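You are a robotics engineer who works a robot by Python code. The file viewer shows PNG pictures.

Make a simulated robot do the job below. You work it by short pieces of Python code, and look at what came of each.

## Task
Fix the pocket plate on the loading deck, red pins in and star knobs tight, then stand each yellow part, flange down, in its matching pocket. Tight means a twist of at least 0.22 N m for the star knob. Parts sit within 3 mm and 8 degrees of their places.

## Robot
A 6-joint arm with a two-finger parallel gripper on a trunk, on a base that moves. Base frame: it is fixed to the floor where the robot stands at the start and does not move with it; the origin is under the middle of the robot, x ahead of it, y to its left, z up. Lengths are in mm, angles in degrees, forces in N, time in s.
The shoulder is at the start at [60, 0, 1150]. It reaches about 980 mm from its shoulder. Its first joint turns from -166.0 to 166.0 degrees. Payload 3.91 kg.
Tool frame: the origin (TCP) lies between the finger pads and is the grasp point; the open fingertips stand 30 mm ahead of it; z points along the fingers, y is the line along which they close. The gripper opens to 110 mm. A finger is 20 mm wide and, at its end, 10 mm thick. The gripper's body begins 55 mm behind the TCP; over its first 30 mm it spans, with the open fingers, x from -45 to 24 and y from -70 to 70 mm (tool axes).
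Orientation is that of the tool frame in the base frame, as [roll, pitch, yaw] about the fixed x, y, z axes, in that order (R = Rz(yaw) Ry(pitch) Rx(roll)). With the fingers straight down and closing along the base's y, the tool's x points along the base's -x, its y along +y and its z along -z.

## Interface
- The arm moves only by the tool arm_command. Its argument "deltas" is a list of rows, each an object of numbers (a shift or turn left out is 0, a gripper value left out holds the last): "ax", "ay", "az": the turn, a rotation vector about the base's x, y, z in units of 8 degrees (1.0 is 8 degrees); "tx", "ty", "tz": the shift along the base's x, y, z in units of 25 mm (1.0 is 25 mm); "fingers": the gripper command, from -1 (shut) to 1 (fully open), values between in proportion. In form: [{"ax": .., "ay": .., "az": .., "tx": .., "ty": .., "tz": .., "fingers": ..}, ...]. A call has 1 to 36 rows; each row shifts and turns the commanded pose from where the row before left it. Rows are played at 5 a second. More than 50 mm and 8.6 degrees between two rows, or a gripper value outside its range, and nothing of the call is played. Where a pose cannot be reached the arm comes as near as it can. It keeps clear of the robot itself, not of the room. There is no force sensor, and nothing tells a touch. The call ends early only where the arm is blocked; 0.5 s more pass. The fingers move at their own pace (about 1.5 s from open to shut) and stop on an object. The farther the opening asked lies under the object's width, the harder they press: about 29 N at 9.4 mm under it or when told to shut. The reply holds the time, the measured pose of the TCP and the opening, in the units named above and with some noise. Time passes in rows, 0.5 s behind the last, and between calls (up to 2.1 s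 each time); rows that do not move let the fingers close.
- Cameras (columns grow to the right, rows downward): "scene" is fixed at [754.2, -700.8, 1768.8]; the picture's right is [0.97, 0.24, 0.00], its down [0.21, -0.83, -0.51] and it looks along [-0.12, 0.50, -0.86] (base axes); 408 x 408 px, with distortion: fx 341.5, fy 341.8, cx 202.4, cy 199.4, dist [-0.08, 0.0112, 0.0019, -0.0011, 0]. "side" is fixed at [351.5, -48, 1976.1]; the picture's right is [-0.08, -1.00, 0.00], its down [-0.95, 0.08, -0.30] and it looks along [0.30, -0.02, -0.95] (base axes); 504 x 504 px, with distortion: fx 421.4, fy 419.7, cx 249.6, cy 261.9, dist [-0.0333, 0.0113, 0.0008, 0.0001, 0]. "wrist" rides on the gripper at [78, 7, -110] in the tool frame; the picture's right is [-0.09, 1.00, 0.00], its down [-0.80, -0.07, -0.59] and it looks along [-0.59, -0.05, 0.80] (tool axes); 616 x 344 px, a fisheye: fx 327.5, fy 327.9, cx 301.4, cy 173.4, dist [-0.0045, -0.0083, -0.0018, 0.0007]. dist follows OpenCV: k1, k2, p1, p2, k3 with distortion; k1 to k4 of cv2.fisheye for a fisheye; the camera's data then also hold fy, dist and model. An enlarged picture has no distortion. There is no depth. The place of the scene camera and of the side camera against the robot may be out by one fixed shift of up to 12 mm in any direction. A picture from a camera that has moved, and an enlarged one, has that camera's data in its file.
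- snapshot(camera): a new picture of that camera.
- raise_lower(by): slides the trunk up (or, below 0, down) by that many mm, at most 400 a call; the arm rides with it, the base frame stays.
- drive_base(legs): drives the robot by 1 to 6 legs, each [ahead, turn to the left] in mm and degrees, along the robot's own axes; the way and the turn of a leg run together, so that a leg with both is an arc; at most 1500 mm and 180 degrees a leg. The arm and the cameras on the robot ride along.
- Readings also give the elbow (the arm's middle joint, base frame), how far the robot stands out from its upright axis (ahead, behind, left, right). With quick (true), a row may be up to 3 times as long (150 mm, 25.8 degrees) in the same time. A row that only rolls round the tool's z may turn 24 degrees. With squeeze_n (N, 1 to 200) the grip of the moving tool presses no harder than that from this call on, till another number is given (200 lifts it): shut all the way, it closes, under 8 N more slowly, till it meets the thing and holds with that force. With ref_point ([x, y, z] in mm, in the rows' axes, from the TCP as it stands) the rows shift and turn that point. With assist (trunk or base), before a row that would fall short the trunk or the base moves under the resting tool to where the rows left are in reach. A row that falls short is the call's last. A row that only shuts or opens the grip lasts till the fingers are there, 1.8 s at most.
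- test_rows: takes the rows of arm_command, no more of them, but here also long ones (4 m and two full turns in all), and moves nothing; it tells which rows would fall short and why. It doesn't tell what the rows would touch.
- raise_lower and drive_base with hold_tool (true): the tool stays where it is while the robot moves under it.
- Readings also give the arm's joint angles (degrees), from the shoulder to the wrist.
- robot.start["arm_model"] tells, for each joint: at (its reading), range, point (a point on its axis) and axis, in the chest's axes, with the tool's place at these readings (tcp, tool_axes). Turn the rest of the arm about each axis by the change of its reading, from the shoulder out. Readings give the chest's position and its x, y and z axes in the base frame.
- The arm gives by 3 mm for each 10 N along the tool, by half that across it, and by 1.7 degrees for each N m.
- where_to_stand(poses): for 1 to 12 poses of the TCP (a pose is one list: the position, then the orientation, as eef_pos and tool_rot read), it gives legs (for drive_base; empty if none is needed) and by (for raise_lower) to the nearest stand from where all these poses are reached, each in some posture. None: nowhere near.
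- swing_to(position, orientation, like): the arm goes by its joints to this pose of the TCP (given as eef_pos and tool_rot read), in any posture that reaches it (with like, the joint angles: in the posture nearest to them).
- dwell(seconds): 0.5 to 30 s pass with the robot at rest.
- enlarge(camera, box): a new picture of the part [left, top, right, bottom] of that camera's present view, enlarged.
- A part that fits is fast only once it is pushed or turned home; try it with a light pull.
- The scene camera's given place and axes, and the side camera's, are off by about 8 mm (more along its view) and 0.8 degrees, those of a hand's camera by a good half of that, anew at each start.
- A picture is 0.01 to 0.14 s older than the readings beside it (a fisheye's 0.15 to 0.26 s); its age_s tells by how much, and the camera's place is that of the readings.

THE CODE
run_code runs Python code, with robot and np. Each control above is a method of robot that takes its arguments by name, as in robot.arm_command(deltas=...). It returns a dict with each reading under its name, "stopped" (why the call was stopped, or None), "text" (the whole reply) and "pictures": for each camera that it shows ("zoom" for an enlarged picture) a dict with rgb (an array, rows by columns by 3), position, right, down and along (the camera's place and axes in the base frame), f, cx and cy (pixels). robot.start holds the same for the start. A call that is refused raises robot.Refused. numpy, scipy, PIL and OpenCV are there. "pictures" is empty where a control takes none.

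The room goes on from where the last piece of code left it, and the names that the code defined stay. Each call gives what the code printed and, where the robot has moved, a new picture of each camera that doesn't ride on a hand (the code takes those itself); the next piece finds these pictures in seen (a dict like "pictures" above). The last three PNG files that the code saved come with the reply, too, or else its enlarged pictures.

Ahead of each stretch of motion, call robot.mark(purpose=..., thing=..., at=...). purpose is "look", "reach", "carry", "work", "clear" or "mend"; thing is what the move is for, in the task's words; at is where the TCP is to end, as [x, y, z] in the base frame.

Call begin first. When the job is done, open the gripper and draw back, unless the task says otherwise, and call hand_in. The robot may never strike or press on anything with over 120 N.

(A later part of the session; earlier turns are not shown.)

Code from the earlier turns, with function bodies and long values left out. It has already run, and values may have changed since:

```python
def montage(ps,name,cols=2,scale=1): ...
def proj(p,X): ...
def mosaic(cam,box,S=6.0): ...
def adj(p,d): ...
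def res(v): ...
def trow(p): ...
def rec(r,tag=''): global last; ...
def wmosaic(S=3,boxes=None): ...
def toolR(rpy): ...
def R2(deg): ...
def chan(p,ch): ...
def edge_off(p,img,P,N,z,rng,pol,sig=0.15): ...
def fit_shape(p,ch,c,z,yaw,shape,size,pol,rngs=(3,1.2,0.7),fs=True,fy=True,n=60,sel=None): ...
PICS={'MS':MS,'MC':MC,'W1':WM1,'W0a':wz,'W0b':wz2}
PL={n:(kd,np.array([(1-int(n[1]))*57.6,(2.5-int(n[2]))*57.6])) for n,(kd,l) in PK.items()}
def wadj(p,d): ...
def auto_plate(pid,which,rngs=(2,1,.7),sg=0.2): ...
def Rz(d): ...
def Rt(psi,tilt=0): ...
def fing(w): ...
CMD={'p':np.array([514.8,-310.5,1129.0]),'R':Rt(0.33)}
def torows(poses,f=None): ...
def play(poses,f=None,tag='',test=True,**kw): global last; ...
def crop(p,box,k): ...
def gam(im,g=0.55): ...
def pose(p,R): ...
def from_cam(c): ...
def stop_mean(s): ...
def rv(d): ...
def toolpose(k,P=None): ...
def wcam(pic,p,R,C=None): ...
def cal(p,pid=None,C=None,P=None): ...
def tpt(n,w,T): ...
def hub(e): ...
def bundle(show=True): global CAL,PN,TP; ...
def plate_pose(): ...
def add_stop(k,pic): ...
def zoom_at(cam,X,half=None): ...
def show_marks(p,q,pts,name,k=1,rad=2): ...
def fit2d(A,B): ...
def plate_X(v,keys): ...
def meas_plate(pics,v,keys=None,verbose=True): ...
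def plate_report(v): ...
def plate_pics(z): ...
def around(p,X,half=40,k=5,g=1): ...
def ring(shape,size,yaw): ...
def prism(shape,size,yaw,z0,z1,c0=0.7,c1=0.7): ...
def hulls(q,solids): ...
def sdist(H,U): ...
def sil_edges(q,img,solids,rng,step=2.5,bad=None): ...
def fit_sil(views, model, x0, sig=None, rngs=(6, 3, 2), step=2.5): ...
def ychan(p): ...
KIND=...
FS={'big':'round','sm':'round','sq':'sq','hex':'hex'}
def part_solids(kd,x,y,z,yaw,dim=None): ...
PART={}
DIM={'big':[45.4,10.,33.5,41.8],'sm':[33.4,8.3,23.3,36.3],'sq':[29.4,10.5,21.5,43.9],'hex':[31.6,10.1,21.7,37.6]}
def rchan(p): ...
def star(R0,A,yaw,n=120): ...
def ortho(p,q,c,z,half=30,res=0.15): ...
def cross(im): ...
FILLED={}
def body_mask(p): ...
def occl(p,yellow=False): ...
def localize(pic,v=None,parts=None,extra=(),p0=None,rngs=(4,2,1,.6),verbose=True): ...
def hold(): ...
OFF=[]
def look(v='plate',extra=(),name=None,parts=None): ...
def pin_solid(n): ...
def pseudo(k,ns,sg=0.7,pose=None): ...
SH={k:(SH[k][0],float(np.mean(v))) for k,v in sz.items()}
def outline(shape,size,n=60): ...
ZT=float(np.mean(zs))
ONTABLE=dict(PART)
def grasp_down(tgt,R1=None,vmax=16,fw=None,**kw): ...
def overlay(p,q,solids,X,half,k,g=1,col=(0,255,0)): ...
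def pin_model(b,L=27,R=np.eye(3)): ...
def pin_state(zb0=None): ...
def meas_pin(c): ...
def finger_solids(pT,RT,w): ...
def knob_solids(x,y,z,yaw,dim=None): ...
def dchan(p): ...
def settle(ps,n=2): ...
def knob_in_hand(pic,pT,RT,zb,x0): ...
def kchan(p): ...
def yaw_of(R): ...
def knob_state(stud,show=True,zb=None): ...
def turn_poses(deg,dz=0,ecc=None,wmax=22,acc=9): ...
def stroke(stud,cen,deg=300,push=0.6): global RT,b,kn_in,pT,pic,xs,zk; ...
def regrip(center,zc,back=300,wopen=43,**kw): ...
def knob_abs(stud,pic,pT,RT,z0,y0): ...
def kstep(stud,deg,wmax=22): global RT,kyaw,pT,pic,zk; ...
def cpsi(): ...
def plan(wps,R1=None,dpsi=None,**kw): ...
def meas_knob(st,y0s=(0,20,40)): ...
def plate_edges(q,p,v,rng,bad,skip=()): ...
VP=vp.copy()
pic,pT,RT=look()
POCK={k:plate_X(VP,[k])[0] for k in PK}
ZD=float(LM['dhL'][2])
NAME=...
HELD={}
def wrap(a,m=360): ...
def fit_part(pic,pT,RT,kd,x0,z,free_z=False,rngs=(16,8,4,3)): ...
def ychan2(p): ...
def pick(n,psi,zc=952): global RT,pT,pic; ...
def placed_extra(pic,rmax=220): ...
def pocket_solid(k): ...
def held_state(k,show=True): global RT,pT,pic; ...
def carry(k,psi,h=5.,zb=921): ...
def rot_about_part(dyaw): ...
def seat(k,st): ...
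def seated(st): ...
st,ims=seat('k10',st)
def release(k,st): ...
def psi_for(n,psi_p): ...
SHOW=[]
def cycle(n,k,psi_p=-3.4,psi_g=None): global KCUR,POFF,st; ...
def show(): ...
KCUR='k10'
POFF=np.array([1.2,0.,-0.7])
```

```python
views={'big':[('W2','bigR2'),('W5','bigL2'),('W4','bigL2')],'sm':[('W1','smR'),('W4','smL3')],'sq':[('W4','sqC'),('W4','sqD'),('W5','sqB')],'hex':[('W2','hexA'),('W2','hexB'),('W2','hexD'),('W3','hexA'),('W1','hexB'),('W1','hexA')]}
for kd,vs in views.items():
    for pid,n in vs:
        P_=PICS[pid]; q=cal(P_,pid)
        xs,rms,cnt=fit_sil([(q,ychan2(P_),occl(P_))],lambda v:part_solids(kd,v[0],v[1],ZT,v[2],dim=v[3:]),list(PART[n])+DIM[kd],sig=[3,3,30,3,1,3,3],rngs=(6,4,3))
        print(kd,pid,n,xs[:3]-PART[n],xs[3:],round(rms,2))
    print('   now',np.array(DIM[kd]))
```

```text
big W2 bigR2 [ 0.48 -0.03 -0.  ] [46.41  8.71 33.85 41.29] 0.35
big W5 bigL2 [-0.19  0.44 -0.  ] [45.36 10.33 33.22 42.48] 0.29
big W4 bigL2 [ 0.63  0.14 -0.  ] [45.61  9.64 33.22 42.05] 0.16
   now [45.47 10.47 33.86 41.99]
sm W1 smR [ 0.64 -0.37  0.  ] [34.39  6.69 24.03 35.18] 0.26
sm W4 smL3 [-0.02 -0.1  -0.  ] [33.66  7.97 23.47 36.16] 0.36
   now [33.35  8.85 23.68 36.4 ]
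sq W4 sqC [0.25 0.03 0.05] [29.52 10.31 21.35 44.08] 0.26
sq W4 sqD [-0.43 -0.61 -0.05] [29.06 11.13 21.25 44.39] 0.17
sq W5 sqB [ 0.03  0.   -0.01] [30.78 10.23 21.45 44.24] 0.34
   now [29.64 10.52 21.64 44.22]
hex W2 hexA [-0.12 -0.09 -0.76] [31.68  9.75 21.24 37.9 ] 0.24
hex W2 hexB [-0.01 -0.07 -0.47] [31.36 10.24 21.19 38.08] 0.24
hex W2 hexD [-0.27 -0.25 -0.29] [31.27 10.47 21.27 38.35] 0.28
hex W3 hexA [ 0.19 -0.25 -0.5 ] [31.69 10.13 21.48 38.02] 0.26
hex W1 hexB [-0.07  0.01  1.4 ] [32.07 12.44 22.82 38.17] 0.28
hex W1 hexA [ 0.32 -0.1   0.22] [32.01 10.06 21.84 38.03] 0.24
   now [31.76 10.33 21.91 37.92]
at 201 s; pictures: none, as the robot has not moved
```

```python
DIM2={'big':[45.3,10.,33.25,42.1],'sm':[33.3,8.2,23.25,36.2],'sq':[29.45,10.3,21.3,44.1],'hex':[31.45,10.1,21.25,38.05]}
def fit_part(pic,pT,RT,kd,x0,z,free_z=False,rngs=(16,8,4,3)):
    qW=wcam(pic,pT,RT); v=[(qW,ychan2(pic),occl(pic))]; dm=DIM2[kd]
    if free_z: return fit_sil(v,lambda v_:part_solids(kd,v_[0],v_[1],v_[3],v_[2],dm),[*x0,z],sig=[9,9,30,9],rngs=(4,3))
    return fit_sil(v,lambda v_:part_solids(kd,v_[0],v_[1],z,v_[2],dm),x0,sig=[9,9,30],rngs=rngs)
def carry(k,psi,h=5.5,zb=921):
    kd=HELD['kd']; t=HELD['t']; p=CMD['p']
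    if FS[kd]!='round':
        m=90 if kd=='sq' else 60; psi=psi-wrap(psi+HELD['yaw']-VP[5],m)-0.3
    tgt=np.array([POCK[k][0],POCK[k][1],VP[2]+h])-Rt(psi)@t-POFF; zc=zb+t[2]
    robot.mark(purpose='carry',thing=NAME[kd],at=[round(POCK[k][0]),round(POCK[k][1]),round(ZD+t[2])])
    ps=plan([[p[0],p[1],zc+4],[tgt[0],tgt[1],zc+8],tgt],dpsi=wrap(psi-cpsi()),rad=24,rot=(30,-25),vend=(8,6),acc=12)
    play(settle(ps,4),None,'carry '+k)
    return held_state(k)
def seat(k,st):
    ims=[st['im']]; tol=lambda s:np.linalg.norm(s['e'])+abs(s['ey'])*0.2
    for it in range(3):
        if tol(st)<0.7: break
        d,R=rot_about_part(-st['ey'] if abs(st['ey'])>.3 else 0); dz=-max(0,st['h']-2.2)
        play(settle(plan([CMD['p']+d+np.r_[-st['e']*0.85,dz]],R,vmax=2,acc=2),3),None,'align'); st=held_state(k)
        if tol(st)<1.0: break
    ims.append(st['im']); assert tol(st)<1.0,'not aligned'
    d,R=rot_about_part(-st['ey'] if abs(st['ey'])>.3 else 0); p=CMD['p']+d; e=-st['e']*(0.75 if np.linalg.norm(st['e'])>.25 else 0); dz=-(st['h']+VP[2]-ZD)-0.6
    play(settle(plan([p+np.r_[e,-max(st['h']-1.0,.3)],p+np.r_[e,dz]],R,rad=.4,vmax=3.5,acc=2.5,rot=(0,.3)),2),None,'seat'); st=held_state(k); ims.append(st['im'])
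    return st,ims
GOFF=np.array([1.0,0.3,-0.3])
try: cycle('hexD','k05')
finally:
    if SHOW: show()
```

```text
open 1 rows t 202.0 cmd [675.13 122.13 906.98] err [1.57 0.87 0.72] [-0.01 -0.1   0.3 ] w 43.3 j [-21.0, 139.4, 24.4] 
pick hexD 22 rows t 207.1 cmd [1065.25 -289.04  884.4 ] err [ 3.45  0.94 -1.2 ] [0.28 0.15 0.13] w 21.4 j [22.6, 27.2, -32.6] 
loc [1068.49 -288.85  882.15] -reading [ 0.36  0.12 -0.99  0.    0.01 -0.  ] rms 0.03 plate pts None [('bigR2', 46)]
true-cmd [ 3.24  0.19 -2.25] part moved [-0.09 -0.71  0.06] rms 0.84 [182] free z 0.92 in hand [ 2.36 -0.34 42.89] -0.0
carry k05 22 rows t 211.6 cmd [ 665.2  -109.24  915.95] err [ 3.6  -1.46  0.85] [ 0.19 -0.11  0.25] w 21.4 j [20.2, 141.5, -17.2] 
loc [ 668.34 -110.83  916.1 ] -reading [ 0.24 -0.3  -0.85 -0.04 -0.07  0.04] rms 0.06 plate pts 271 [('sqB', 84), ('sqD', 59), ('hexA', 70), ('hexB', 42)]
  off [ 3.14 -1.59  0.15] shift in hand [-0.24  0.3 ] rms 1.13 | ERR [ 1.95 -1.6 ] 0.28 height 6.01
align 6 rows t 212.9 cmd [ 663.55 -107.88  912.14] err [ 0.85  0.08 -1.14] [ 0.19 -0.11  0.25] w 21.4 j [19.9, 141.8, -17.0] 
loc [ 666.17 -108.41  911.4 ] -reading [ 1.43 -0.13 -0.17 -0.02 -0.1   0.08] rms 0.05 plate pts 261 [('sqB', 85), ('sqD', 56), ('hexA', 71), ('hexB', 51)]
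  off [ 2.62 -0.53 -0.75] shift in hand [-0.22  0.24] rms 0.62 | ERR [-0.2   0.75] -0.01 height 1.3
seat 5 rows t 214.0 cmd [ 663.69 -108.44  904.02] err [1.71 0.34 0.88] [ 0.19 -0.11  0.25] w 21.4 j [19.9, 141.6, -17.1] 
loc [ 666.26 -108.47  904.3 ] -reading [ 0.88 -0.13 -0.67 -0.05 -0.09  0.08] rms 0.05 plate pts 260 [('sqB', 85), ('sqD', 56), ('hexA', 71), ('hexB', 44)]
  off [ 2.56 -0.03  0.28] shift in hand [ 0.94 -0.65] rms 0.55 | ERR [ 1.02 -0.19] -0.3 height -5.79
NOT SEATED hexD k05
Traceback (most recent call last):
  File "code77", line 27, in <module>
    try: cycle('hexD','k05')
         ~~~~~^^^^^^^^^^^^^^
  File "code75", line 17, in cycle
    assert seated(st)
           ~~~~~~^^^^
AssertionError
at 214 s; pictures: scene, side, g.png
```

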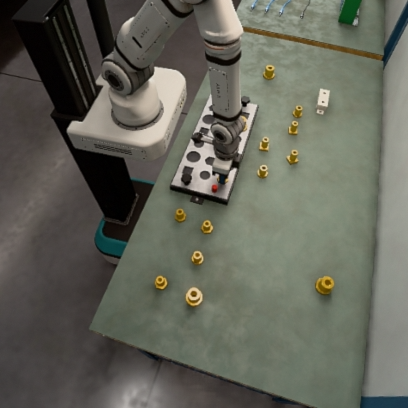

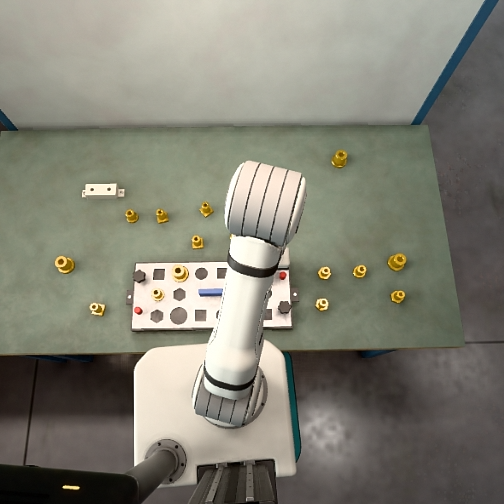

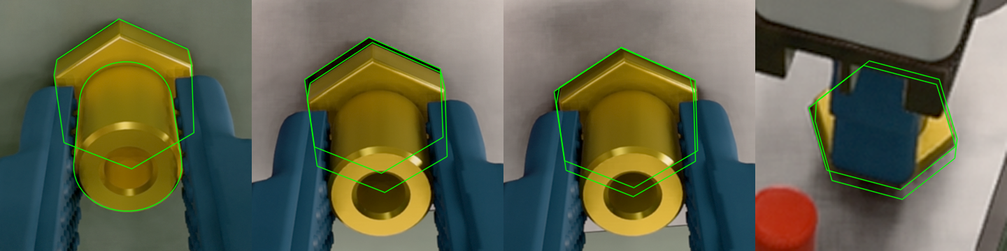

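```python
def top_fit(pic,pT,RT,kd,b):
    qW=wcam(pic,pT,RT); dm=DIM2[kd]; bad=occl(pic).copy(); row=int(proj(qW,[b+[0,0,dm[3]]])[0][1]); bad[:row-5]=1
    return fit_sil([(qW,ychan2(pic),bad)],lambda v_:part_solids(kd,v_[0],v_[1],b[2],0,dm)[1:],b[:2],rngs=(8,4,3))
def held_state(k,show=True):
    global pic,pT,RT
    kd=HELD['kd']; pic=wmosaic(); pT,RT=localize(pic,VP,extra=placed_extra(pic),p0=CMD['p']+POFF,rngs=(3,2,1,.6))
    return held_eval(k,show)
def held_eval(k,show=True):
    kd=HELD['kd']; b=pT+RT@HELD['t']; h=b[2]-VP[2]
    xt,rt,ct=top_fit(pic,pT,RT,kd,b); top=RT.T@np.r_[xt-b[:2],0]
    if h>-0.5:
        xs,rms,cnt=fit_part(pic,pT,RT,kd,[b[0],b[1],yaw_of(RT)+HELD['yaw']],b[2],rngs=(8,4,3)); HELD['top']=top; HELD['d']=RT.T@np.r_[xs[:2]-b[:2],0]; HELD['yaw2']=xs[2]-yaw_of(RT); slip=np.linalg.norm(xs[:2]-b[:2])
    else:
        dd=top-HELD['top']; xs=np.r_[(b+RT@(HELD['d']+dd))[:2],yaw_of(RT)+HELD['yaw2']]; rms=rt; slip=np.linalg.norm(dd)
    e=xs[:2]-POCK[k][:2]; ey=0. if FS[kd]=='round' else wrap(xs[2]-VP[5],90 if kd=='sq' else 60); off=pT-CMD['p']
    OFF.append((CMD['p'].copy(),CMD['R'].copy(),off,np.zeros(3),0))
    print('  off',off,'slip',round(slip,2),'top',top[:2],'rms',round(rms,2),'| ERR',e,round(ey,2),'height',round(h,2))
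    S=part_solids(kd,xs[0],xs[1],b[2],xs[2],DIM2[kd]); im=None
    if show:
        zc=zoom_at('scene',b); im=np.hstack([overlay(pic,wcam(pic,pT,RT),S[:1]+[pocket_solid(k)],b+[0,0,14],180,1,.7),overlay(zc,cal(zc),S[:1]+[pocket_solid(k)],b+[0,0,5],60,3,.7)])
    return dict(e=e,ey=ey,h=h,off=off,slip=slip,xs=xs,im=im)
HELD.update(d=RT.T@np.array([-.22,.24,0]),top=RT.T@np.array([-.22,.24,0]),yaw2=HELD['yaw'])
st=held_eval('k05'); print(seated(st))
if seated(st):
    GOFF=np.array([2.3,0.2,-1.2])
    try: cycle('bigR2','k04')
    finally:
        if SHOW: show()
```

```text
off [ 2.56 -0.03  0.28] slip 0.55 top [-0.32  0.18] rms 0.23 | ERR [0.41 0.63] 0.05 height -5.79
True
open 1 rows t 214.8 cmd [ 663.69 -108.44  904.02] err [0.61 0.94 0.78] [ 0.2  -0.01  0.25] w 31.3 j [20.0, 141.7, -17.2] 
pick bigR2 19 rows t 219.3 cmd [1006.15 -367.26  885.44] err [ 1.95  1.06 -0.44] [0.11 0.09 0.5 ] w 33.4 j [29.9, 41.6, -26.7] 
loc [1007.73 -367.37  885.35] -reading [-0. -0. -0.  0.  0.  0.] rms 0.0 plate pts None []
true-cmd [ 1.58 -0.11 -0.08] part moved [-1.06 -0.41  0.  ] rms 2.33 [263] free z 1.2 in hand [ 0.28 -0.23 46.09] 2.9
carry k04 23 rows t 224.0 cmd [665.72 -50.55 918.95] err [ 1.78  2.05 -0.95] [0.11 0.09 0.5 ] w 33.4 j [9.7, 143.8, -7.4] 
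loc [668.66 -50.5  918.13] -reading [ 0.86 -0.75 -0.32  0.05 -0.04  0.02] rms 0.06 plate pts 305 [('smL2', 70), ('hexA', 71), ('k01', 66), ('k05', 44)]
  off [ 2.94  0.05 -0.82] slip 0.46 top [-0.56  0.04] rms 1.56 | ERR [0.79 0.2 ] 0.0 height 4.84
align 5 rows t 225.1 cmd [665.05 -50.72 916.31] err [ 2.35  0.62 -0.51] [0.11 0.09 0.5 ] w 33.4 j [9.7, 143.9, -7.6] 
loc [667.93 -50.73 915.16] -reading [ 0.61  0.2  -0.92  0.09 -0.09  0.09] rms 0.06 plate pts 291 [('smL2', 71), ('hexA', 65), ('k01', 66), ('k05', 45)]
  off [ 2.89 -0.   -1.16] slip 0.49 top [-0.56  0.04] rms 1.6 | ERR [ 0.07 -0.06] 0.0 height 1.87
seat 5 rows t 226.2 cmd [665.05 -50.72 907.62] err [ 1.65  0.92 -0.52] [0.11 0.09 0.5 ] w 33.4 j [9.7, 143.7, -7.4] 
loc [667.88 -50.53 907.  ] -reading [ 1.37 -0.24 -0.45  0.07 -0.05  0.02] rms 0.06 plate pts 277 [('smL2', 70), ('hexA', 61), ('k01', 57), ('k05', 45)]
  off [ 2.83  0.2  -0.63] slip 0.03 top [-0.56  0.07] rms 0.21 | ERR [-0.02  0.15] 0.0 height -6.29
SEATED bigR2 k04
at 226 s; pictures: scene, side, g.png
```

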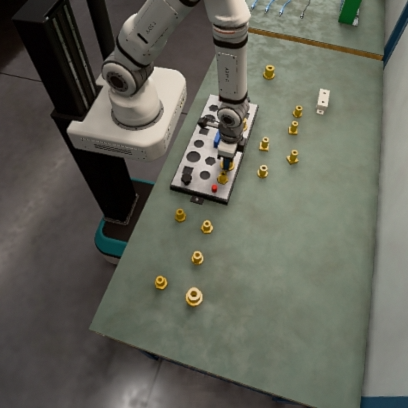

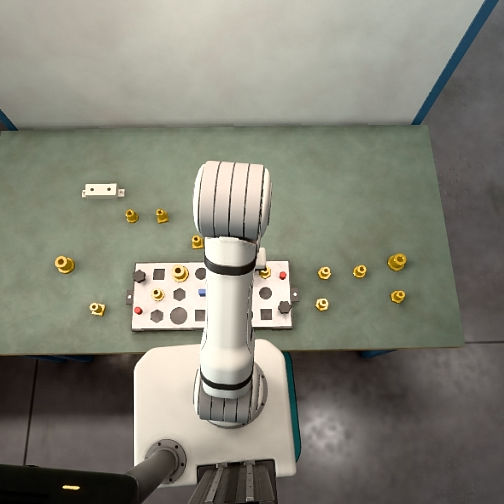

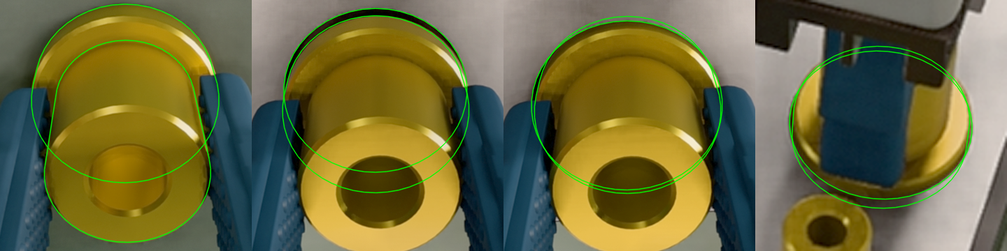

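```python
def placed_solids(kd,x,y,z,yaw,dm=None):
    F,hf,D,Hh=dm or DIM[kd]; z0=max(0,VP[2]-0.8-z)
    return [prism(FS[kd],F,yaw,min(z0,hf-1.5),hf,.01,.7)+[x,y,z],prism('round',D,0,hf-1,Hh,0.01,.8)+[x,y,z]]
def placed_extra(pic,rmax=200):
    out=[]; q=cal(pic)
    for k,(kd,v) in FILLED.items():
        u=proj(q,[[v[0],v[1],880]])[0]
        if np.hypot(*(v[:2]-pic['eef'][:2]))<rmax and 0<u[0]<1848 and 0<u[1]<650: out.append((k,placed_solids(kd,v[0],v[1],ZD,v[2],DIM2[kd]),ychan2(pic)))
    return out
release(KCUR,st)
n='hexB'; psi=psi_for(n,-3.4); x,y,_=ONTABLE[n]; p=CMD['p']; print(psi)
robot.mark(purpose='reach',thing=NAME['hex'],at=[round(x),round(y),884])
r=play(plan([[p[0],p[1],965],[x+135-2,y,945]],dpsi=wrap(psi-cpsi()),rad=26,rot=(30,-5)),{4:fing(38)},'lift')
r=rec(robot.drive_base(legs=[[-135,0]]),'drive'); r=rec(robot.dwell(seconds=0.5),'settle'); print(r['chest position'],r['chest axes'][0])
CMD['p']=np.array(r['eef_pos']); CMD['R']=Rt(round(wrap(r['tool_rot'][2]-180),1)); OFF.append(None)
pic,pT,RT=look(extra=[],name=None); CMD['p']=pT.copy(); CMD['R']=Rt(wrap(yaw_of(RT))-0.3)
def check_placed(keys,update=True):
    ims=[]
    for k in keys:
        kd,v=FILLED[k]; ps=[zoom_at(cam,[v[0],v[1],882]) for cam in('side','scene')]
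        xs,rms,cnt=fit_sil([(cal(p),ychan2(p)) for p in ps],lambda w:placed_solids(kd,w[0],w[1],w[3],w[2],DIM2[kd]),[*v,ZD],sig=[5,5,10,5],rngs=(4,2.5,2))
        print(k,kd,'to pocket',xs[:2]-POCK[k][:2],'yaw',round(xs[2]-VP[5],1),'z over floor',round(xs[3]-ZD,2),'rms',round(rms,2),cnt,'was',v[:2]-POCK[k][:2])
        ims+=[overlay(p,cal(p),placed_solids(kd,xs[0],xs[1],xs[3],xs[2],DIM2[kd]),[v[0],v[1],882],70,1.5) for p in ps]
    return ims
montage(check_placed(list(FILLED)),'g.png',8,.8)
```

```text
open 1 rows t 227.0 cmd [665.05 -50.72 907.62] err [ 1.75  0.92 -0.82] [0.11 0.09 0.5 ] w 43.4 j [9.7, 143.7, -7.6] 
-21.920726141749782
lift 9 rows t 229.3 cmd [ 700.46 -257.29  945.  ] err [0.94 0.69 0.8 ] [ 0.2  -0.3   0.52] w 38.3 j [37.4, 124.4, -16.4] 
drive t 231.0 pos [569.2, -256.1, 945.0] rot [179.7, 0.2, 158.6] w 38.3 j [37.4, 31.4, 0.0, 124.4, 0.7, 24.2, -16.3] stop None
settle t 231.5 pos [569.4, -257.3, 944.7] rot [179.8, 0.2, 158.6] w 38.3 j [37.4, 31.4, 0.0, 124.4, 0.6, 24.2, -16.3] stop None
[168.6, -0.2, 1150.1] [1.0, 0.0052, -0.0003]
loc [ 569.59 -257.74  943.92] -reading [ 0.19 -0.28 -0.01  0.06 -0.09  0.09] rms 0.06 plate pts 121 [('smL3', 71), ('hexA', 54), ('hexB', 59), ('hexC', 68)]
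true-cmd [ 0.19 -0.44 -0.78] [ 0.21 -0.29  0.15]
k10 sm to pocket [ 0.17 -0.87] yaw 0.0 z over floor 0.73 rms 0.81 [91, 84] was [-0.06 -0.41]
k01 big to pocket [-0.53 -0.13] yaw 0.0 z over floor 1.65 rms 0.68 [123, 114] was [0.07 0.13]
k05 hex to pocket [0.26 0.47] yaw -0.2 z over floor 1.54 rms 0.83 [100, 94] was [0.29 0.44]
k04 big to pocket [-0.19  0.05] yaw 0.0 z over floor 2.31 rms 1.08 [128, 120] was [-0.01  0.1 ]
at 231 s; pictures: scene, side, g.png
```

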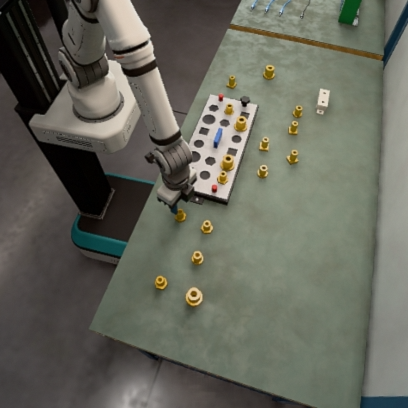

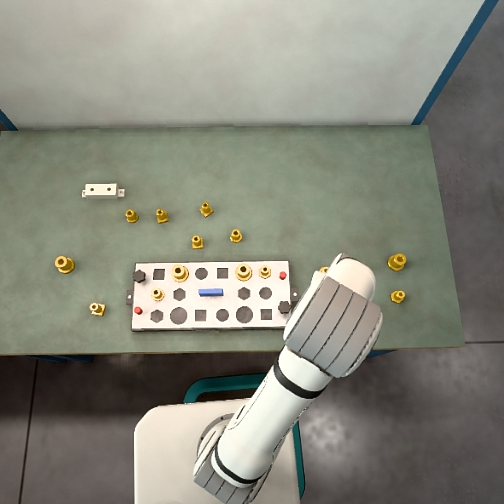

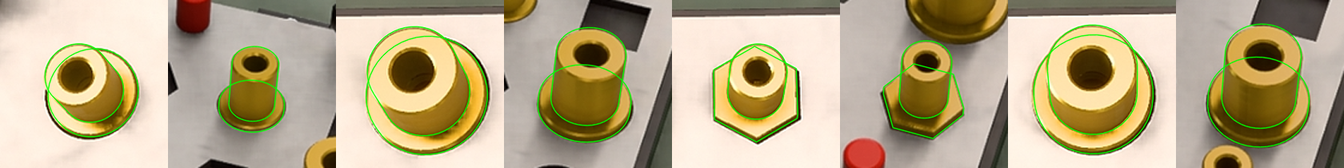

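```python
def pick(n,psi,zc=952):
    global pic,pT,RT,GOFF
    kd=KIND[n]; x,y,yw=ONTABLE[n]; F,hf,D,Hh=DIM2[kd]; p=CMD['p']; tgt=np.array([x,y,ZT+hf+35])-GOFF
    robot.mark(purpose='reach',thing=NAME[kd],at=[round(x),round(y),round(tgt[2])])
    if np.hypot(*(p-tgt)[:2])<10: ps=plan([tgt+[0,0,35],tgt],dpsi=wrap(psi-cpsi()),rad=15,rot=(0,.5),vend=(12,8),acc=10); f={}
    else:
        ps=plan([[p[0],p[1],zc+16],[tgt[0],tgt[1],zc+4],tgt],dpsi=wrap(psi-cpsi()),rad=26,rot=(34,-35),vend=(12,8))
        f={next(i for i,(q,_) in enumerate(ps) if q[2]>944):fing(D+16)}
    f[len(ps)+1]=-1; r=play(ps+[ps[-1]]*2,f,'pick '+n)
    others={k:v for k,v in ONTABLE.items() if k!=n}
    pic=wmosaic(); pT,RT=localize(pic,VP,parts=others,extra=placed_extra(pic),p0=CMD['p']+GOFF)
    xs,rms,cnt=fit_part(pic,pT,RT,kd,[x,y,yw],ZT); xz,rz_,_=fit_part(pic,pT,RT,kd,xs,ZT,True)
    # height in the hand: blend the placing of the hand with the part's own apparent size
    dz=np.clip(0.4*(xz[3]-ZT-0.7),-1,1); xs,rms,cnt=fit_part(pic,pT,RT,kd,xs,ZT+dz,rngs=(5,3))
    HELD.update(n=n,kd=kd,t=RT.T@(np.r_[xs[:2],ZT+dz]-pT),yaw=xs[2]-yaw_of(RT)); off=pT-CMD['p']; OFF.append((CMD['p'].copy(),CMD['R'].copy(),off,np.zeros(3),0)); GOFF=0.6*GOFF+0.4*off
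    print('true-cmd',off,'part moved',xs-[x,y,yw],'rms',round(rms,2),'free z',(xz[3]-ZT).round(2),'in hand',HELD['t'],round(HELD['yaw'],1))
    assert abs(r['grip_width']-D)<2.5,'grip width'
    ONTABLE.pop(n)
    return overlay(pic,wcam(pic,pT,RT),part_solids(kd,xs[0],xs[1],ZT+dz,xs[2],DIM2[kd]),np.r_[xs[:2],ZT+20],180,1,.7)
GOFF=np.zeros(3); POFF=np.zeros(3)
try:
    cycle('hexB','k14'); cycle('smR','k15')
finally:
    if SHOW: show()
```

```text
pick hexB 8 rows t 233.9 cmd [ 567.46 -257.29  884.36] err [-0.46  1.69  0.54] [ 0.15 -0.17 -0.08] w 21.2 j [37.5, 124.0, -16.1] 
loc [ 567.98 -257.13  884.81] -reading [ 0.52 -0.72 -0.54  0.07 -0.09  0.1 ] rms 0.09 plate pts 60 [('smL3', 47), ('hexC', 44), ('k05', 66)]
true-cmd [0.52 0.16 0.45] part moved [-0.45  0.53 -0.04] rms 1.3 free z 1.55 in hand [ 1.1  -0.27 45.2 ] 59.8
carry k14 17 rows t 237.4 cmd [610.58 -47.57 917.91] err [-1.38  1.27  0.99] [-0.11 -0.09  0.31] w 21.1 j [7.2, 131.8, -3.8] 
loc [610.32 -47.22 918.03] -reading [ 0.93 -0.38 -0.52  0.1  -0.1   0.12] rms 0.06 plate pts 429 [('hexA', 71), ('k01', 82), ('k05', 26), ('k04', 15)]
  off [-0.27  0.34  0.13] slip 0.27 top [-0.52  0.13] rms 0.33 | ERR [-0.32  0.51] 0.38 height 5.62
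seat 6 rows t 238.7 cmd [610.82 -47.96 905.46] err [-0.52  1.76  2.84] [0.11 0.09 0.19] w 21.1 j [7.3, 131.4, -3.5] 
loc [610.7  -47.71 906.78] -reading [ 0.76 -0.54 -0.71  0.04 -0.17  0.1 ] rms 0.05 plate pts 376 [('hexA', 72), ('k01', 82)]
  off [-0.12  0.25  1.32] slip 0.13 top [-0.39  0.12] rms 0.14 | ERR [-0.12  0.06] -0.11 height -5.63
SEATED hexB k14
open 1 rows t 239.6 cmd [610.82 -47.96 905.46] err [-0.52  1.36  0.14] [0.01 0.1  0.19] w 30.8 j [7.3, 131.3, -3.5] 
pick smR 17 rows t 243.7 cmd [ 651.52 -373.65  882.28] err [-1.22  0.85 -0.38] [ 0.29 -0.12  0.2 ] w 23.4 j [41.8, 97.0, -38.7] 
loc [ 651.61 -372.96  882.2 ] -reading [ 1.69  0.16 -0.05  0.05  0.1   0.09] rms 0.05 plate pts None [('hexA', 68), ('bigR1', 67), ('hexC', 51)]
true-cmd [ 0.1   0.69 -0.09] part moved [-0.43  0.66  0.  ] rms 1.64 free z 1.7 in hand [ 0.27 -0.26 42.53] 3.1
carry k15 18 rows t 247.4 cmd [ 606.45 -105.55  915.18] err [-1.75  1.65  2.12] [0.31 0.08 0.1 ] w 23.3 j [15.9, 130.3, -13.7] 
loc [ 606.28 -105.35  915.26] -reading [ 1.38 -0.7  -1.24  0.05 -0.11  0.09] rms 0.07 plate pts 329 [('hexA', 64), ('k05', 31), ('k04', 30), ('k14', 59)]
  off [-0.17  0.2   0.08] slip 0.22 top [-0.35 -0.06] rms 1.58 | ERR [-0.09  0.57] 0.0 height 5.53
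seat 6 rows t 248.7 cmd [ 606.52 -105.98  902.83] err [-0.92  0.98  1.87] [ 0.4  -0.02  0.4 ] w 23.4 j [16.0, 130.2, -13.7] 
loc [ 606.1  -105.61  904.05] -reading [ 0.76 -0.7  -0.53  0.01 -0.11  0.01] rms 0.06 plate pts 268 [('hexA', 60), ('k14', 59)]
  off [-0.42  0.36  1.22] slip 0.04 top [-0.35 -0.01] rms 0.12 | ERR [-0.19  0.28] 0.0 height -5.68
SEATED smR k15
at 249 s; pictures: scene, side, g.png
```

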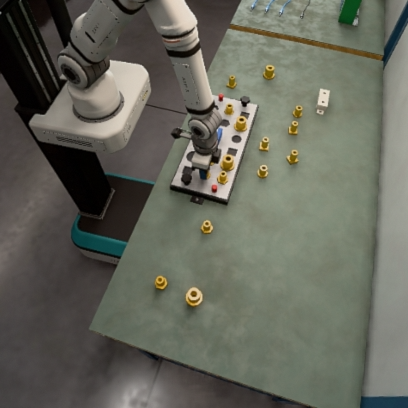

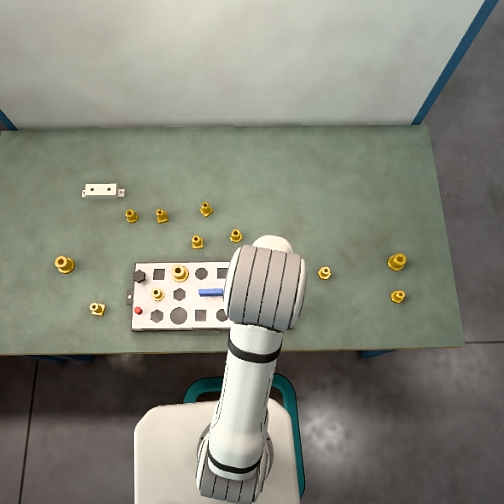

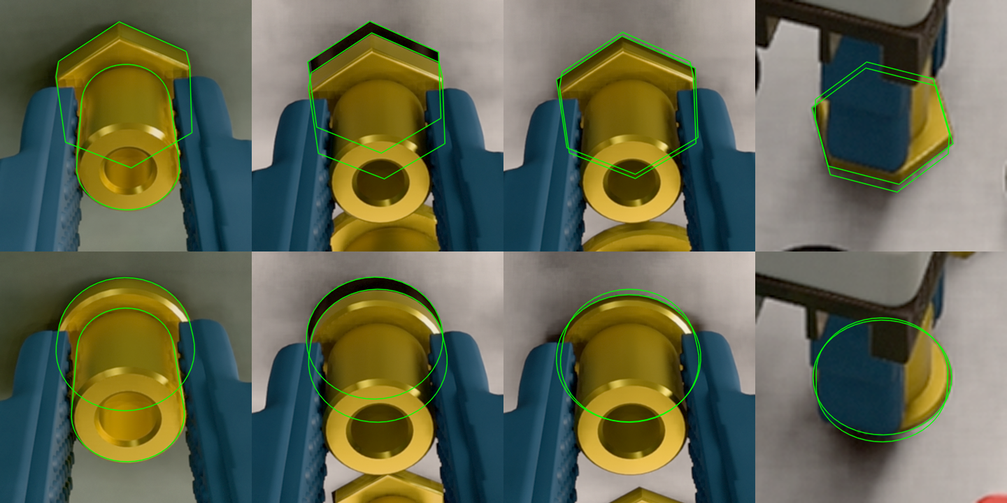

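```python
def pick(n,psi,zc=952):
    global pic,pT,RT,GOFF
    kd=KIND[n]; x,y,yw=ONTABLE[n]; F,hf,D,Hh=DIM2[kd]; p=CMD['p']; tgt=np.array([x,y,ZT+hf+35])-GOFF
    robot.mark(purpose='reach',thing=NAME[kd],at=[round(x),round(y),round(tgt[2])])
    ps=plan([[p[0],p[1],zc+16],[tgt[0],tgt[1],zc+4],tgt],dpsi=wrap(psi-cpsi()),rad=26,rot=(36,-35),vend=(12,8))
    f={next(i for i,(q,_) in enumerate(ps) if q[2]>944):fing(D+16)}
    f[len(ps)+1]=-1; r=play(ps+[ps[-1]]*2,f,'pick '+n)
    others={k:v for k,v in ONTABLE.items() if k!=n}
    pic=wmosaic(); pT,RT=localize(pic,VP,parts=others,extra=placed_extra(pic),p0=CMD['p']+GOFF)
    xs,rms,cnt=fit_part(pic,pT,RT,kd,[x,y,yw],ZT); xz,rz_,_=fit_part(pic,pT,RT,kd,xs,ZT,True)
    dz=np.clip(0.4*(xz[3]-ZT-1.5),-1,1); xs,rms,cnt=fit_part(pic,pT,RT,kd,xs,ZT+dz,rngs=(5,3))
    HELD.update(n=n,kd=kd,t=RT.T@(np.r_[xs[:2],ZT+dz]-pT),yaw=xs[2]-yaw_of(RT)); off=pT-CMD['p']; OFF.append((CMD['p'].copy(),CMD['R'].copy(),off,np.zeros(3),0)); GOFF=0.6*GOFF+0.4*off
    print('true-cmd',off,'part moved',xs-[x,y,yw],'rms',round(rms,2),'free z',(xz[3]-ZT).round(2),'in hand',HELD['t'],round(HELD['yaw'],1))
    assert abs(r['grip_width']-D)<2.5,'grip width'
    ONTABLE.pop(n)
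    return overlay(pic,wcam(pic,pT,RT),part_solids(kd,xs[0],xs[1],ZT+dz,xs[2],DIM2[kd]),np.r_[xs[:2],ZT+20],180,1,.7)
try:
    cycle('bigR1','k24'); cycle('hexA','k11'); cycle('hexC','k20')
finally:
    if SHOW: show()
```

```text
open 1 rows t 249.5 cmd [ 606.52 -105.98  902.83] err [-1.22  0.48  0.67] [ 0.4  -0.02  0.4 ] w 32.5 j [15.9, 130.2, -13.6] 
pick bigR1 18 rows t 254.0 cmd [ 670.5  -481.76  884.19] err [-2.2   1.36  0.51] [ 0.3  -0.02  0.4 ] w 33.6 j [47.8, 75.6, -44.5] 
loc [ 668.84 -480.87  884.79] -reading [0. 0. 0. 0. 0. 0.] rms 0.0 plate pts None []
true-cmd [-1.66  0.89  0.6 ] part moved [-1.05  0.27  0.  ] rms 2.36 free z 1.42 in hand [-0.75 -0.44 45.56] 3.0
carry k24 22 rows t 258.5 cmd [550.99 -44.04 918.2 ] err [-1.59 -0.36 -0.1 ] [ 0.4  -0.02  0.4 ] w 33.6 j [8.3, 141.7, -6.8] 
loc [550.25 -45.22 917.08] -reading [ 0.72 -0.49 -0.99 -0.02 -0.02  0.05] rms 0.05 plate pts 312 [('hexA', 37), ('k14', 30)]
  off [-0.74 -1.18 -1.11] slip 0.12 top [-0.89  0.08] rms 1.65 | ERR [-0.64 -1.13] 0.0 height 4.32
align 5 rows t 259.6 cmd [551.54 -43.08 916.07] err [0.06 0.68 0.43] [ 0.4  -0.02  0.4 ] w 33.6 j [7.9, 141.5, -6.4] 
loc [551.45 -42.95 915.47] -reading [ 0.61 -0.44 -0.7  -0.01 -0.03  0.  ] rms 0.06 plate pts 323 [('hexA', 42), ('k14', 30)]
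  off [-0.09  0.13 -0.6 ] slip 0.33 top [-0.92  0.08] rms 1.67 | ERR [0.52 1.51] 0.0 height 2.71
align 4 rows t 260.5 cmd [551.09 -44.37 915.56] err [-0.89 -0.03  1.24] [ 0.4  -0.02  0.4 ] w 33.6 j [8.1, 141.5, -6.6] 
loc [550.96 -44.09 915.24] -reading [ 1.15 -0.27 -0.6  -0.05 -0.02 -0.03] rms 0.05 plate pts 315 [('hexA', 40), ('k14', 29)]
  off [-0.13  0.28 -0.32] slip 0.16 top [-0.92  0.08] rms 2.05 | ERR [0.04 0.17] 0.0 height 2.48
seat 5 rows t 261.6 cmd [551.09 -44.37 906.26] err [-0.59  0.57 -0.36] [ 0.4  -0.02  0.4 ] w 33.6 j [8.1, 141.3, -7.0] 
loc [550.64 -44.29 906.35] -reading [ 0.34 -0.38  0.03 -0.01 -0.01  0.02] rms 0.05 plate pts 298 [('hexA', 41)]
  off [-0.45  0.08  0.09] slip 0.01 top [-0.92  0.08] rms 0.3 | ERR [-0.32 -0.02] 0.0 height -6.41
SEATED bigR1 k24
open 1 rows t 262.4 cmd [551.09 -44.37 906.26] err [-1.09  0.87  1.04] [ 0.4  -0.02  0.4 ] w 42.7 j [8.2, 141.4, -7.1] 
pick hexA 15 rows t 266.1 cmd [ 655.23 -275.66  884.08] err [ 0.97  0.96 -0.68] [0.35 0.21 0.1 ] w 21.0 j [33.0, 108.3, -50.2] 
loc [ 655.93 -274.17  881.77] -reading [ 0.31  1.27 -1.12  0.23 -0.01 -0.02] rms 0.06 plate pts None [('sqD', 44), ('k15', 48)]
true-cmd [ 0.71  1.49 -2.31] part moved [-1.32  0.18 -0.09] rms 1.81 free z 0.77 in hand [ 2.71 -0.44 42.8 ] -0.2
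carry k11 21 rows t 270.4 cmd [622.78 126.52 915.91] err [-0.88  0.68  0.89] [-0.    0.    0.16] w 21.0 j [-17.6, 126.7, 21.1] 
loc [621.79 126.36 915.76] -reading [ 0.12 -0.22 -1.01  0.05 -0.05  0.09] rms 0.08 plate pts 295 [('sqA', 54), ('k10', 59), ('k01', 13), ('k14', 61), ('k24', 57)]
  off [-1.   -0.16 -0.15] slip 0.3 top [-0.45  0.28] rms 0.37 | ERR [-0.64  0.53] -0.13 height 5.75
align 5 rows t 271.5 cmd [623.33 126.07 912.36] err [-0.93  0.63  0.64] [-0.    0.    0.16] w 21.0 j [-17.5, 126.6, 21.0] 
loc [622.55 125.5  912.03] -reading [ 0.6  -0.34 -0.49  0.08 -0.1   0.11] rms 0.08 plate pts 273 [('sqA', 50), ('k10', 59), ('k01', 14), ('k14', 62), ('k24', 51)]
  off [-0.78 -0.57 -0.33] slip 0.33 top [-0.41  0.28] rms 0.31 | ERR [ 0.2  -0.26] -0.11 height 2.02
seat 5 rows t 272.6 cmd [623.18 126.27 903.52] err [-0.38  1.83  0.38] [0.01 0.1  0.16] w 21.0 j [-17.6, 126.3, 20.8] 
loc [622.03 126.37 904.87] -reading [-0.68 -1.01  0.14  0.14 -0.12  0.08] rms 0.06 plate pts 241 [('k10', 60), ('k14', 64), ('k24', 44)]
  off [-1.15  0.1   1.35] slip 0.1 top [-0.31  0.28] rms 0.27 | ERR [-0.49  0.65] -0.12 height -5.13
SEATED hexA k11
open 1 rows t 273.5 cmd [623.18 126.27 903.52] err [-0.78  0.73 -1.52] [0.01 0.1  0.16] w 30.9 j [-17.6, 126.3, 20.8] 
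pick hexC 23 rows t 279.1 cmd [ 573.12 -467.47  885.12] err [-2.82  1.47  0.98] [ 0.32 -0.17  0.19] w 21.2 j [54.0, 93.7, -58.9] 
loc [ 570.72 -466.83  886.1 ] -reading [ 0. -0.  0.  0.  0.  0.] rms 0.0 plate pts None []
true-cmd [-2.4   0.64  0.98] part moved [-1.89 -0.27 -0.07] rms 1.45 free z 2.58 in hand [-0.33 -0.26 46.4 ] -0.2
carry k20 27 rows t 284.6 cmd [565.51 187.72 919.41] err [-2.01  3.38 -0.51] [ 0.4  -0.02  0.05] w 21.2 j [-29.1, 131.7, 31.8] 
loc [563.62 188.89 918.83] -reading [ 0.31 -1.34 -0.69  0.01 -0.1   0.04] rms 0.09 plate pts 186 [('bigL1', 84), ('sqA', 79), ('k10', 30), ('k11', 25)]
  off [-1.9   1.17 -0.58] slip 0.08 top [-0.71 -0.05] rms 0.53 | ERR [-1.22  1.73] -0.38 height 5.23
align 5 rows t 285.7 cmd [566.55 186.25 916.38] err [-2.95  1.15  0.92] [ 0.2  -0.01  0.17] w 21.2 j [-28.8, 131.8, 30.9] 
loc [563.84 186.47 916.48] -reading [ 0.36 -0.24 -0.17  0.08 -0.1   0.01] rms 0.08 plate pts 178 [('bigL1', 85), ('sqA', 78), ('k10', 34)]
  off [-2.71  0.22  0.1 ] slip 0.06 top [-0.72 -0.05] rms 0.45 | ERR [-0.98 -0.61] 0.24 height 2.88
align 4 rows t 286.6 cmd [567.38 186.77 915.71] err [-2.48  1.33  1.39] [ 0.4  -0.02  0.17] w 21.2 j [-28.7, 131.5, 30.9] 
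loc [565.36 186.95 916.01] -reading [ 0.25 -1.44 -0.47 -0.03 -0.12  0.02] rms 0.08 plate pts 192 [('bigL1', 87), ('sqA', 79), ('k10', 34)]
  off [-2.02  0.19  0.3 ] slip 0.07 top [-0.71 -0.05] rms 0.3 | ERR [ 0.54 -0.13] 0.23 height 2.41
seat 5 rows t 287.7 cmd [566.97 186.87 906.48] err [-1.97  1.33  2.22] [0.5  0.07 0.27] w 21.2 j [-28.6, 131.4, 30.3] 
loc [564.97 186.52 907.54] -reading [ 0.3  -1.32 -1.3  -0.01 -0.04  0.01] rms 0.07 plate pts 172 [('bigL1', 90), ('sqA', 80)]
  off [-2.   -0.35  1.06] slip 0.1 top [-0.8  -0.09] rms 0.1 | ERR [ 0.14 -0.55] 0.28 height -6.07
SEATED hexC k20
at 288 s; pictures: scene, side, g.png
```

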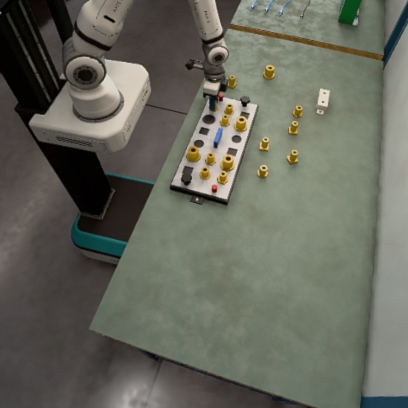

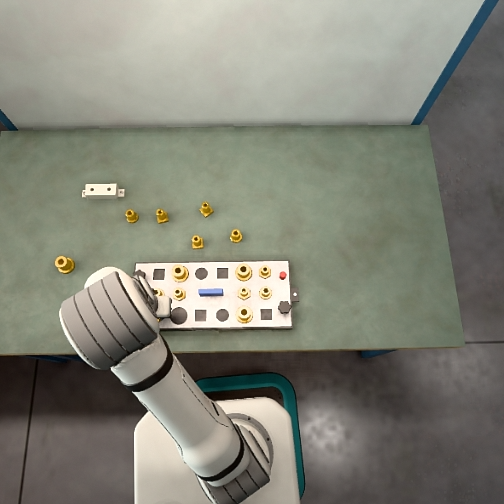

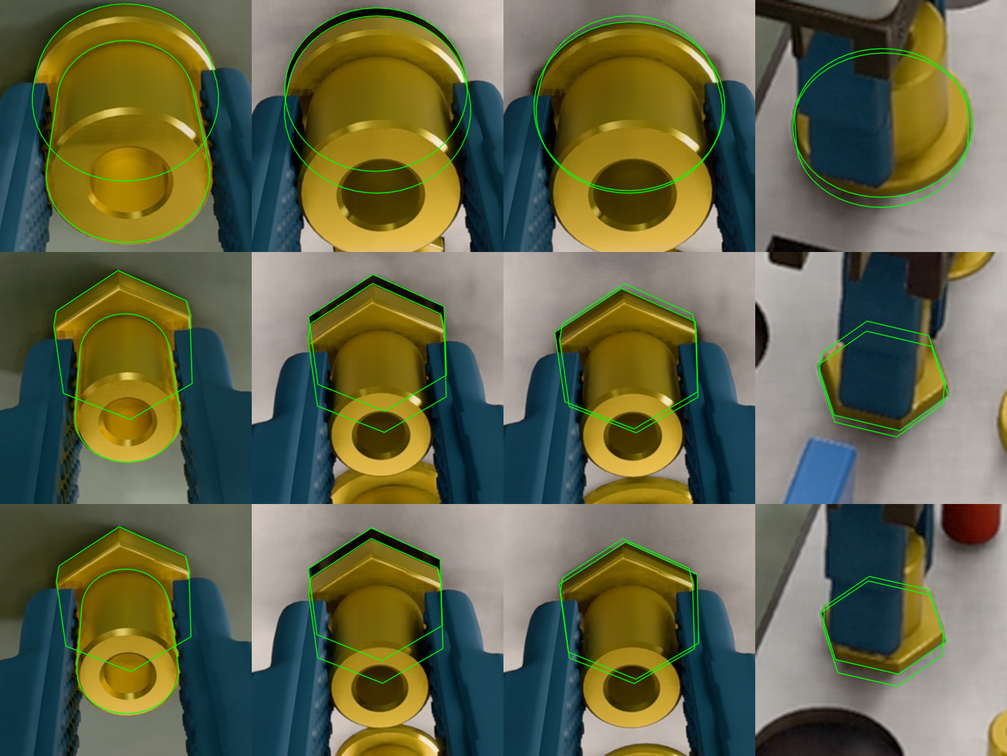

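```python
GOFF=np.array([-1.3,0.4,0.0]); POFF=np.array([-1.5,0.2,0.0])
try:
    cycle('sqA','k22'); cycle('bigL1','k21'); cycle('smL2','k02')
finally:
    if SHOW: show()
```

```text
open 1 rows t 288.5 cmd [566.97 186.87 906.48] err [-1.17  0.43  2.02] [0.5  0.07 0.27] w 30.8 j [-28.5, 131.4, 30.0] 
pick sqA 13 rows t 291.8 cmd [601.04 349.68 884.56] err [-2.34  0.42  0.74] [ 0.07 -0.12  0.15] w 21.7 j [-43.2, 108.3, 57.6] 
loc [598.83 347.85 883.12] -reading [ 0.47 -1.82 -1.41 -0.18  0.01  0.03] rms 0.06 plate pts 9 [('k20', 69)]
true-cmd [-2.22 -1.83 -1.44] part moved [-0.71 -2.39  0.28] rms 1.06 free z 0.14 in hand [-0.12 -0.02 44.4 ] 90.1
carry k22 18 rows t 295.5 cmd [559.77  71.22 917.1 ] err [-2.77  0.68  1.  ] [ 0.3  -0.02  0.03] w 21.6 j [-11.9, 139.7, 14.8] 
loc [557.45  70.59 918.14] -reading [ 0.49 -0.66 -0.35  0.02 -0.06  0.1 ] rms 0.09 plate pts 168 [('k10', 40), ('k24', 86), ('k11', 28), ('k20', 66)]
  off [-2.32 -0.63  1.04] slip 0.12 top [-0.18 -0.27] rms 0.61 | ERR [-0.83 -0.73] -1.06 height 6.54
align 6 rows t 296.8 cmd [560.48  71.84 912.77] err [-2.18 -1.24  1.53] [ 0.2  -0.01 -0.13] w 21.6 j [-11.9, 139.6, 13.7] 
loc [557.87  70.72 913.38] -reading [-0.16 -0.   -0.53  0.03 -0.01  0.16] rms 0.09 plate pts 159 [('k10', 34), ('k24', 86), ('k11', 26), ('k20', 67)]
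  off [-2.6  -1.12  0.61] slip 0.1 top [-0.15 -0.23] rms 0.8 | ERR [-0.37 -0.6 ] -0.14 height 1.77
seat 5 rows t 298.0 cmd [560.75  72.29 904.17] err [-2.45 -0.49  3.03] [0.2  0.09 0.07] w 21.6 j [-12.0, 139.4, 13.9] 
loc [557.81  71.02 906.75] -reading [ 0.28 -0.21 -0.19  0.09 -0.25 -0.14] rms 0.08 plate pts 152 [('k10', 28), ('k24', 87), ('k20', 65)]
  off [-2.95 -1.27  2.58] slip 0.14 top [-0.02 -0.22] rms 0.22 | ERR [-0.42 -0.31] -0.21 height -4.86
NOT SEATED sqA k22
Traceback (most recent call last):
  File "code82", line 3, in <module>
    cycle('sqA','k22'); cycle('bigL1','k21'); cycle('smL2','k02')
    ~~~~~^^^^^^^^^^^^^
  File "code75", line 17, in cycle
    assert seated(st)
           ~~~~~~^^^^
AssertionError
at 298 s; pictures: scene, side, g.png
```

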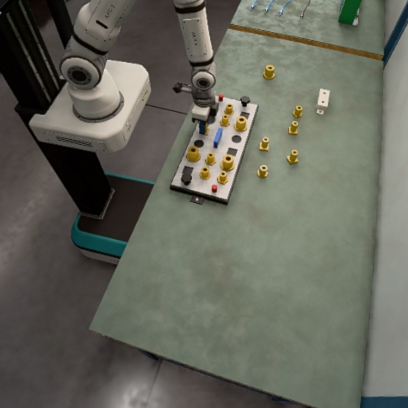

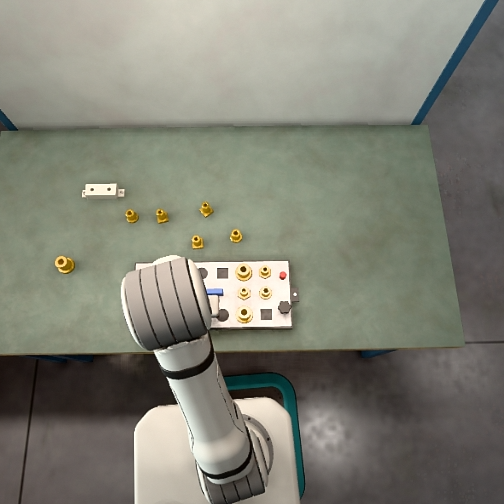

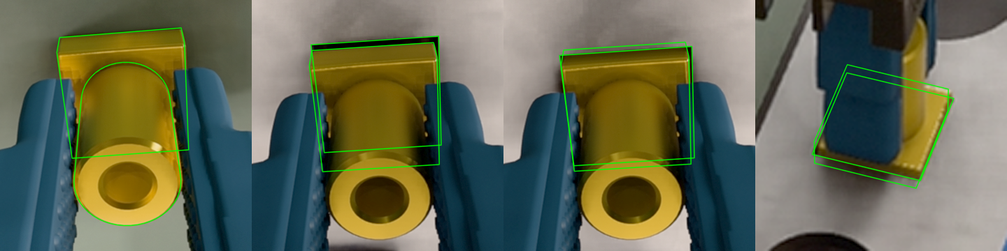

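```python
def seated(st): return st['h']<-4.3 and st['slip']<0.7 and np.linalg.norm(st['e'])<1.5
def pick(n,psi,zc=952):
    global pic,pT,RT,GOFF
    kd=KIND[n]; x,y,yw=ONTABLE[n]; F,hf,D,Hh=DIM2[kd]; p=CMD['p']; tgt=np.array([x,y,ZT+hf+35])-GOFF
    robot.mark(purpose='reach',thing=NAME[kd],at=[round(x),round(y),round(tgt[2])])
    ps=plan([[p[0],p[1],zc+16],[tgt[0],tgt[1],zc+4],tgt],dpsi=wrap(psi-cpsi()),rad=26,rot=(36,-35),vend=(12,8))
    f={next(i for i,(q,_) in enumerate(ps) if q[2]>944):fing(D+16)}
    f[len(ps)+1]=-1; r=play(ps+[ps[-1]]*2,f,'pick '+n)
    others={k:v for k,v in ONTABLE.items() if k!=n}
    pic=wmosaic(); pT,RT=localize(pic,None,parts=others,p0=CMD['p']+GOFF); m,_=stop_mean(dict(p=pic['eef'],R=toolR(pic['rot']),cam=pic))
    seen_=np.linalg.norm(pT-m)>0.02
    xs,rms,cnt=fit_part(pic,pT,RT,kd,[x,y,yw],ZT); xz,rz_,_=fit_part(pic,pT,RT,kd,xs,ZT,True)
    est=np.array([0,m[2]-0.55-pT[2],-(xz[3]-ZT-1.3),CMD['p'][2]+GOFF[2]-pT[2]]); w=np.array([1/.55**2 if seen_ else 0,1/.6**2,1/.9**2,1/1.2**2]); dz=-float((est*w).sum()/w.sum())
    xs,rms,cnt=fit_part(pic,pT,RT,kd,xs,ZT+dz,rngs=(8,5,3))
    HELD.update(n=n,kd=kd,t=RT.T@(np.r_[xs[:2],ZT+dz]-pT),yaw=xs[2]-yaw_of(RT)); off=pT-CMD['p']-[0,0,dz]; OFF.append((CMD['p'].copy(),CMD['R'].copy(),off,np.zeros(3),0)); GOFF=0.6*GOFF+0.4*off
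    print('true-cmd',off,'part moved',xs-[x,y,yw],'rms',round(rms,2),'z est',est,'in hand',HELD['t'],round(HELD['yaw'],1))
    assert abs(r['grip_width']-D)<2.5,'grip width'
    ONTABLE.pop(n)
    return overlay(pic,wcam(pic,pT,RT),part_solids(kd,xs[0],xs[1],ZT+dz,xs[2],DIM2[kd]),np.r_[xs[:2],ZT+20],180,1,.7)
GOFF=np.array([-1.5,-0.2,0.0])
try:
    cycle('bigL1','k21'); cycle('smL2','k02')
finally:
    if SHOW: show()
```

```text
open 1 rows t 298.8 cmd [560.75  72.29 904.17] err [-0.95 -0.79  2.43] [ 0.1  -0.    0.37] w 30.7 j [-12.0, 139.2, 14.2] 
pick bigL1 19 rows t 303.5 cmd [734.56 445.91 884.26] err [-2.76  0.29 -0.16] [ 0.09 -0.11  0.4 ] w 33.6 j [-41.2, 70.0, 44.6] 
loc [727.71 450.56 886.85] -reading [-3.9   5.5   2.66 -0.01  0.   -0.  ] rms 0.03 plate pts None [('sqB', 34)]
true-cmd [-6.85  4.65  0.93] part moved [-3.95  5.28  0.  ] rms 2.07 z est [ 0.   -3.21 -2.08 -2.58] in hand [-1.27  0.4  45.93] 3.0
carry k21 20 rows t 307.6 cmd [562.33 129.08 918.22] err [-3.13  0.22  0.98] [ 0.19 -0.11  0.4 ] w 33.6 j [-20.9, 136.7, 23.5] 
loc [559.49 128.04 918.83] -reading [ 0.89 -0.6  -0.6   0.08 -0.19  0.01] rms 0.16 plate pts 110 [('k10', 21), ('k24', 84), ('k11', 29), ('k20', 63), ('k22', 74)]
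  off [-2.85 -1.04  0.62] slip 0.79 top [-0.99 -0.72] rms 1.46 | ERR [-1.11 -1.39] 0.0 height 5.71
align 5 rows t 308.7 cmd [563.28 130.26 914.7 ] err [-3.48 -0.76  1.2 ] [ 0.39 -0.12  0.3 ] w 33.6 j [-21.1, 136.4, 23.6] 
loc [560.86 129.51 915.26] -reading [ 0.94  0.43 -0.5  -0.08 -0.24  0.04] rms 0.16 plate pts 105 [('k10', 20), ('k24', 83), ('k11', 28), ('k20', 63), ('k22', 74)]
  off [-2.43 -0.75  0.56] slip 0.91 top [-1.02 -0.75] rms 1.78 | ERR [ 0.27 -0.06] 0.0 height 2.14
seat 5 rows t 309.8 cmd [563.08 130.31 905.74] err [-1.68 -0.31  0.86] [ 0.3  -0.02  0.3 ] w 33.6 j [-21.0, 136.1, 23.5] 
loc [561.06 129.47 906.66] -reading [-0.6  -0.24 -0.22  0.01 -0.41 -0.06] rms 0.16 plate pts 80 [('k10', 16), ('k24', 84), ('k20', 64), ('k22', 73)]
  off [-2.02 -0.83  0.92] slip 0.1 top [-0.92 -0.74] rms 0.37 | ERR [ 0.45 -0.09] 0.0 height -6.46
SEATED bigL1 k21
open 1 rows t 310.6 cmd [563.08 130.31 905.74] err [-2.38 -0.41  2.26] [ 0.29 -0.12  0.3 ] w 42.6 j [-21.0, 136.1, 23.5] 
pick smL2 17 rows t 314.7 cmd [870.69 258.73 882.09] err [-1.89 -0.13  2.51] [ 0.3  -0.02  0.3 ] w 23.5 j [-21.7, 64.4, 24.9] 
loc [867.95 257.78 884.54] -reading [-0.28 -0.61  0.34  0.04 -0.01  0.01] rms 0.05 plate pts None [('sqB', 75), ('sqC', 65)]
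true-cmd [-2.74 -0.96  1.97] part moved [-0.23 -2.77  0.  ] rms 0.83 z est [ 0.   -0.89  0.05 -2.08] in hand [ 1.14 -0.34 44.79] 3.0
carry k02 18 rows t 318.4 cmd [677.55  65.35 917.  ] err [-2.05 -1.85  2.9 ] [ 0.29 -0.12  0.3 ] w 23.4 j [-7.9, 119.9, 10.8] 
loc [675.22  64.39 918.77] -reading [-0.18  0.42 -0.92  0.03 -0.13  0.09] rms 0.12 plate pts 186 [('k10', 46), ('k01', 83), ('k05', 60), ('k04', 81), ('k14', 62), ('k15', 50), ('k11', 28)]
  off [-2.33 -0.96  1.77] slip 0.46 top [-0.14  0.1 ] rms 2.27 | ERR [-0.15  0.12] 0.0 height 6.76
seat 7 rows t 319.9 cmd [677.55  65.35 903.41] err [-3.25 -0.65  4.49] [ 0.29 -0.12  0.3 ] w 23.4 j [-8.0, 119.7, 11.0] 
loc [675.37  64.43 906.42] -reading [ 0.97  0.13 -0.81  0.06 -0.2   0.11] rms 0.11 plate pts 164 [('k10', 50), ('k01', 83), ('k05', 60), ('k04', 82), ('k14', 61), ('k15', 30), ('k11', 26)]
  off [-2.17 -0.92  3.  ] slip 0.04 top [-0.1   0.12] rms 0.38 | ERR [-0.02  0.16] 0.0 height -5.59
SEATED smL2 k02
at 320 s; pictures: scene, side, g.png
```

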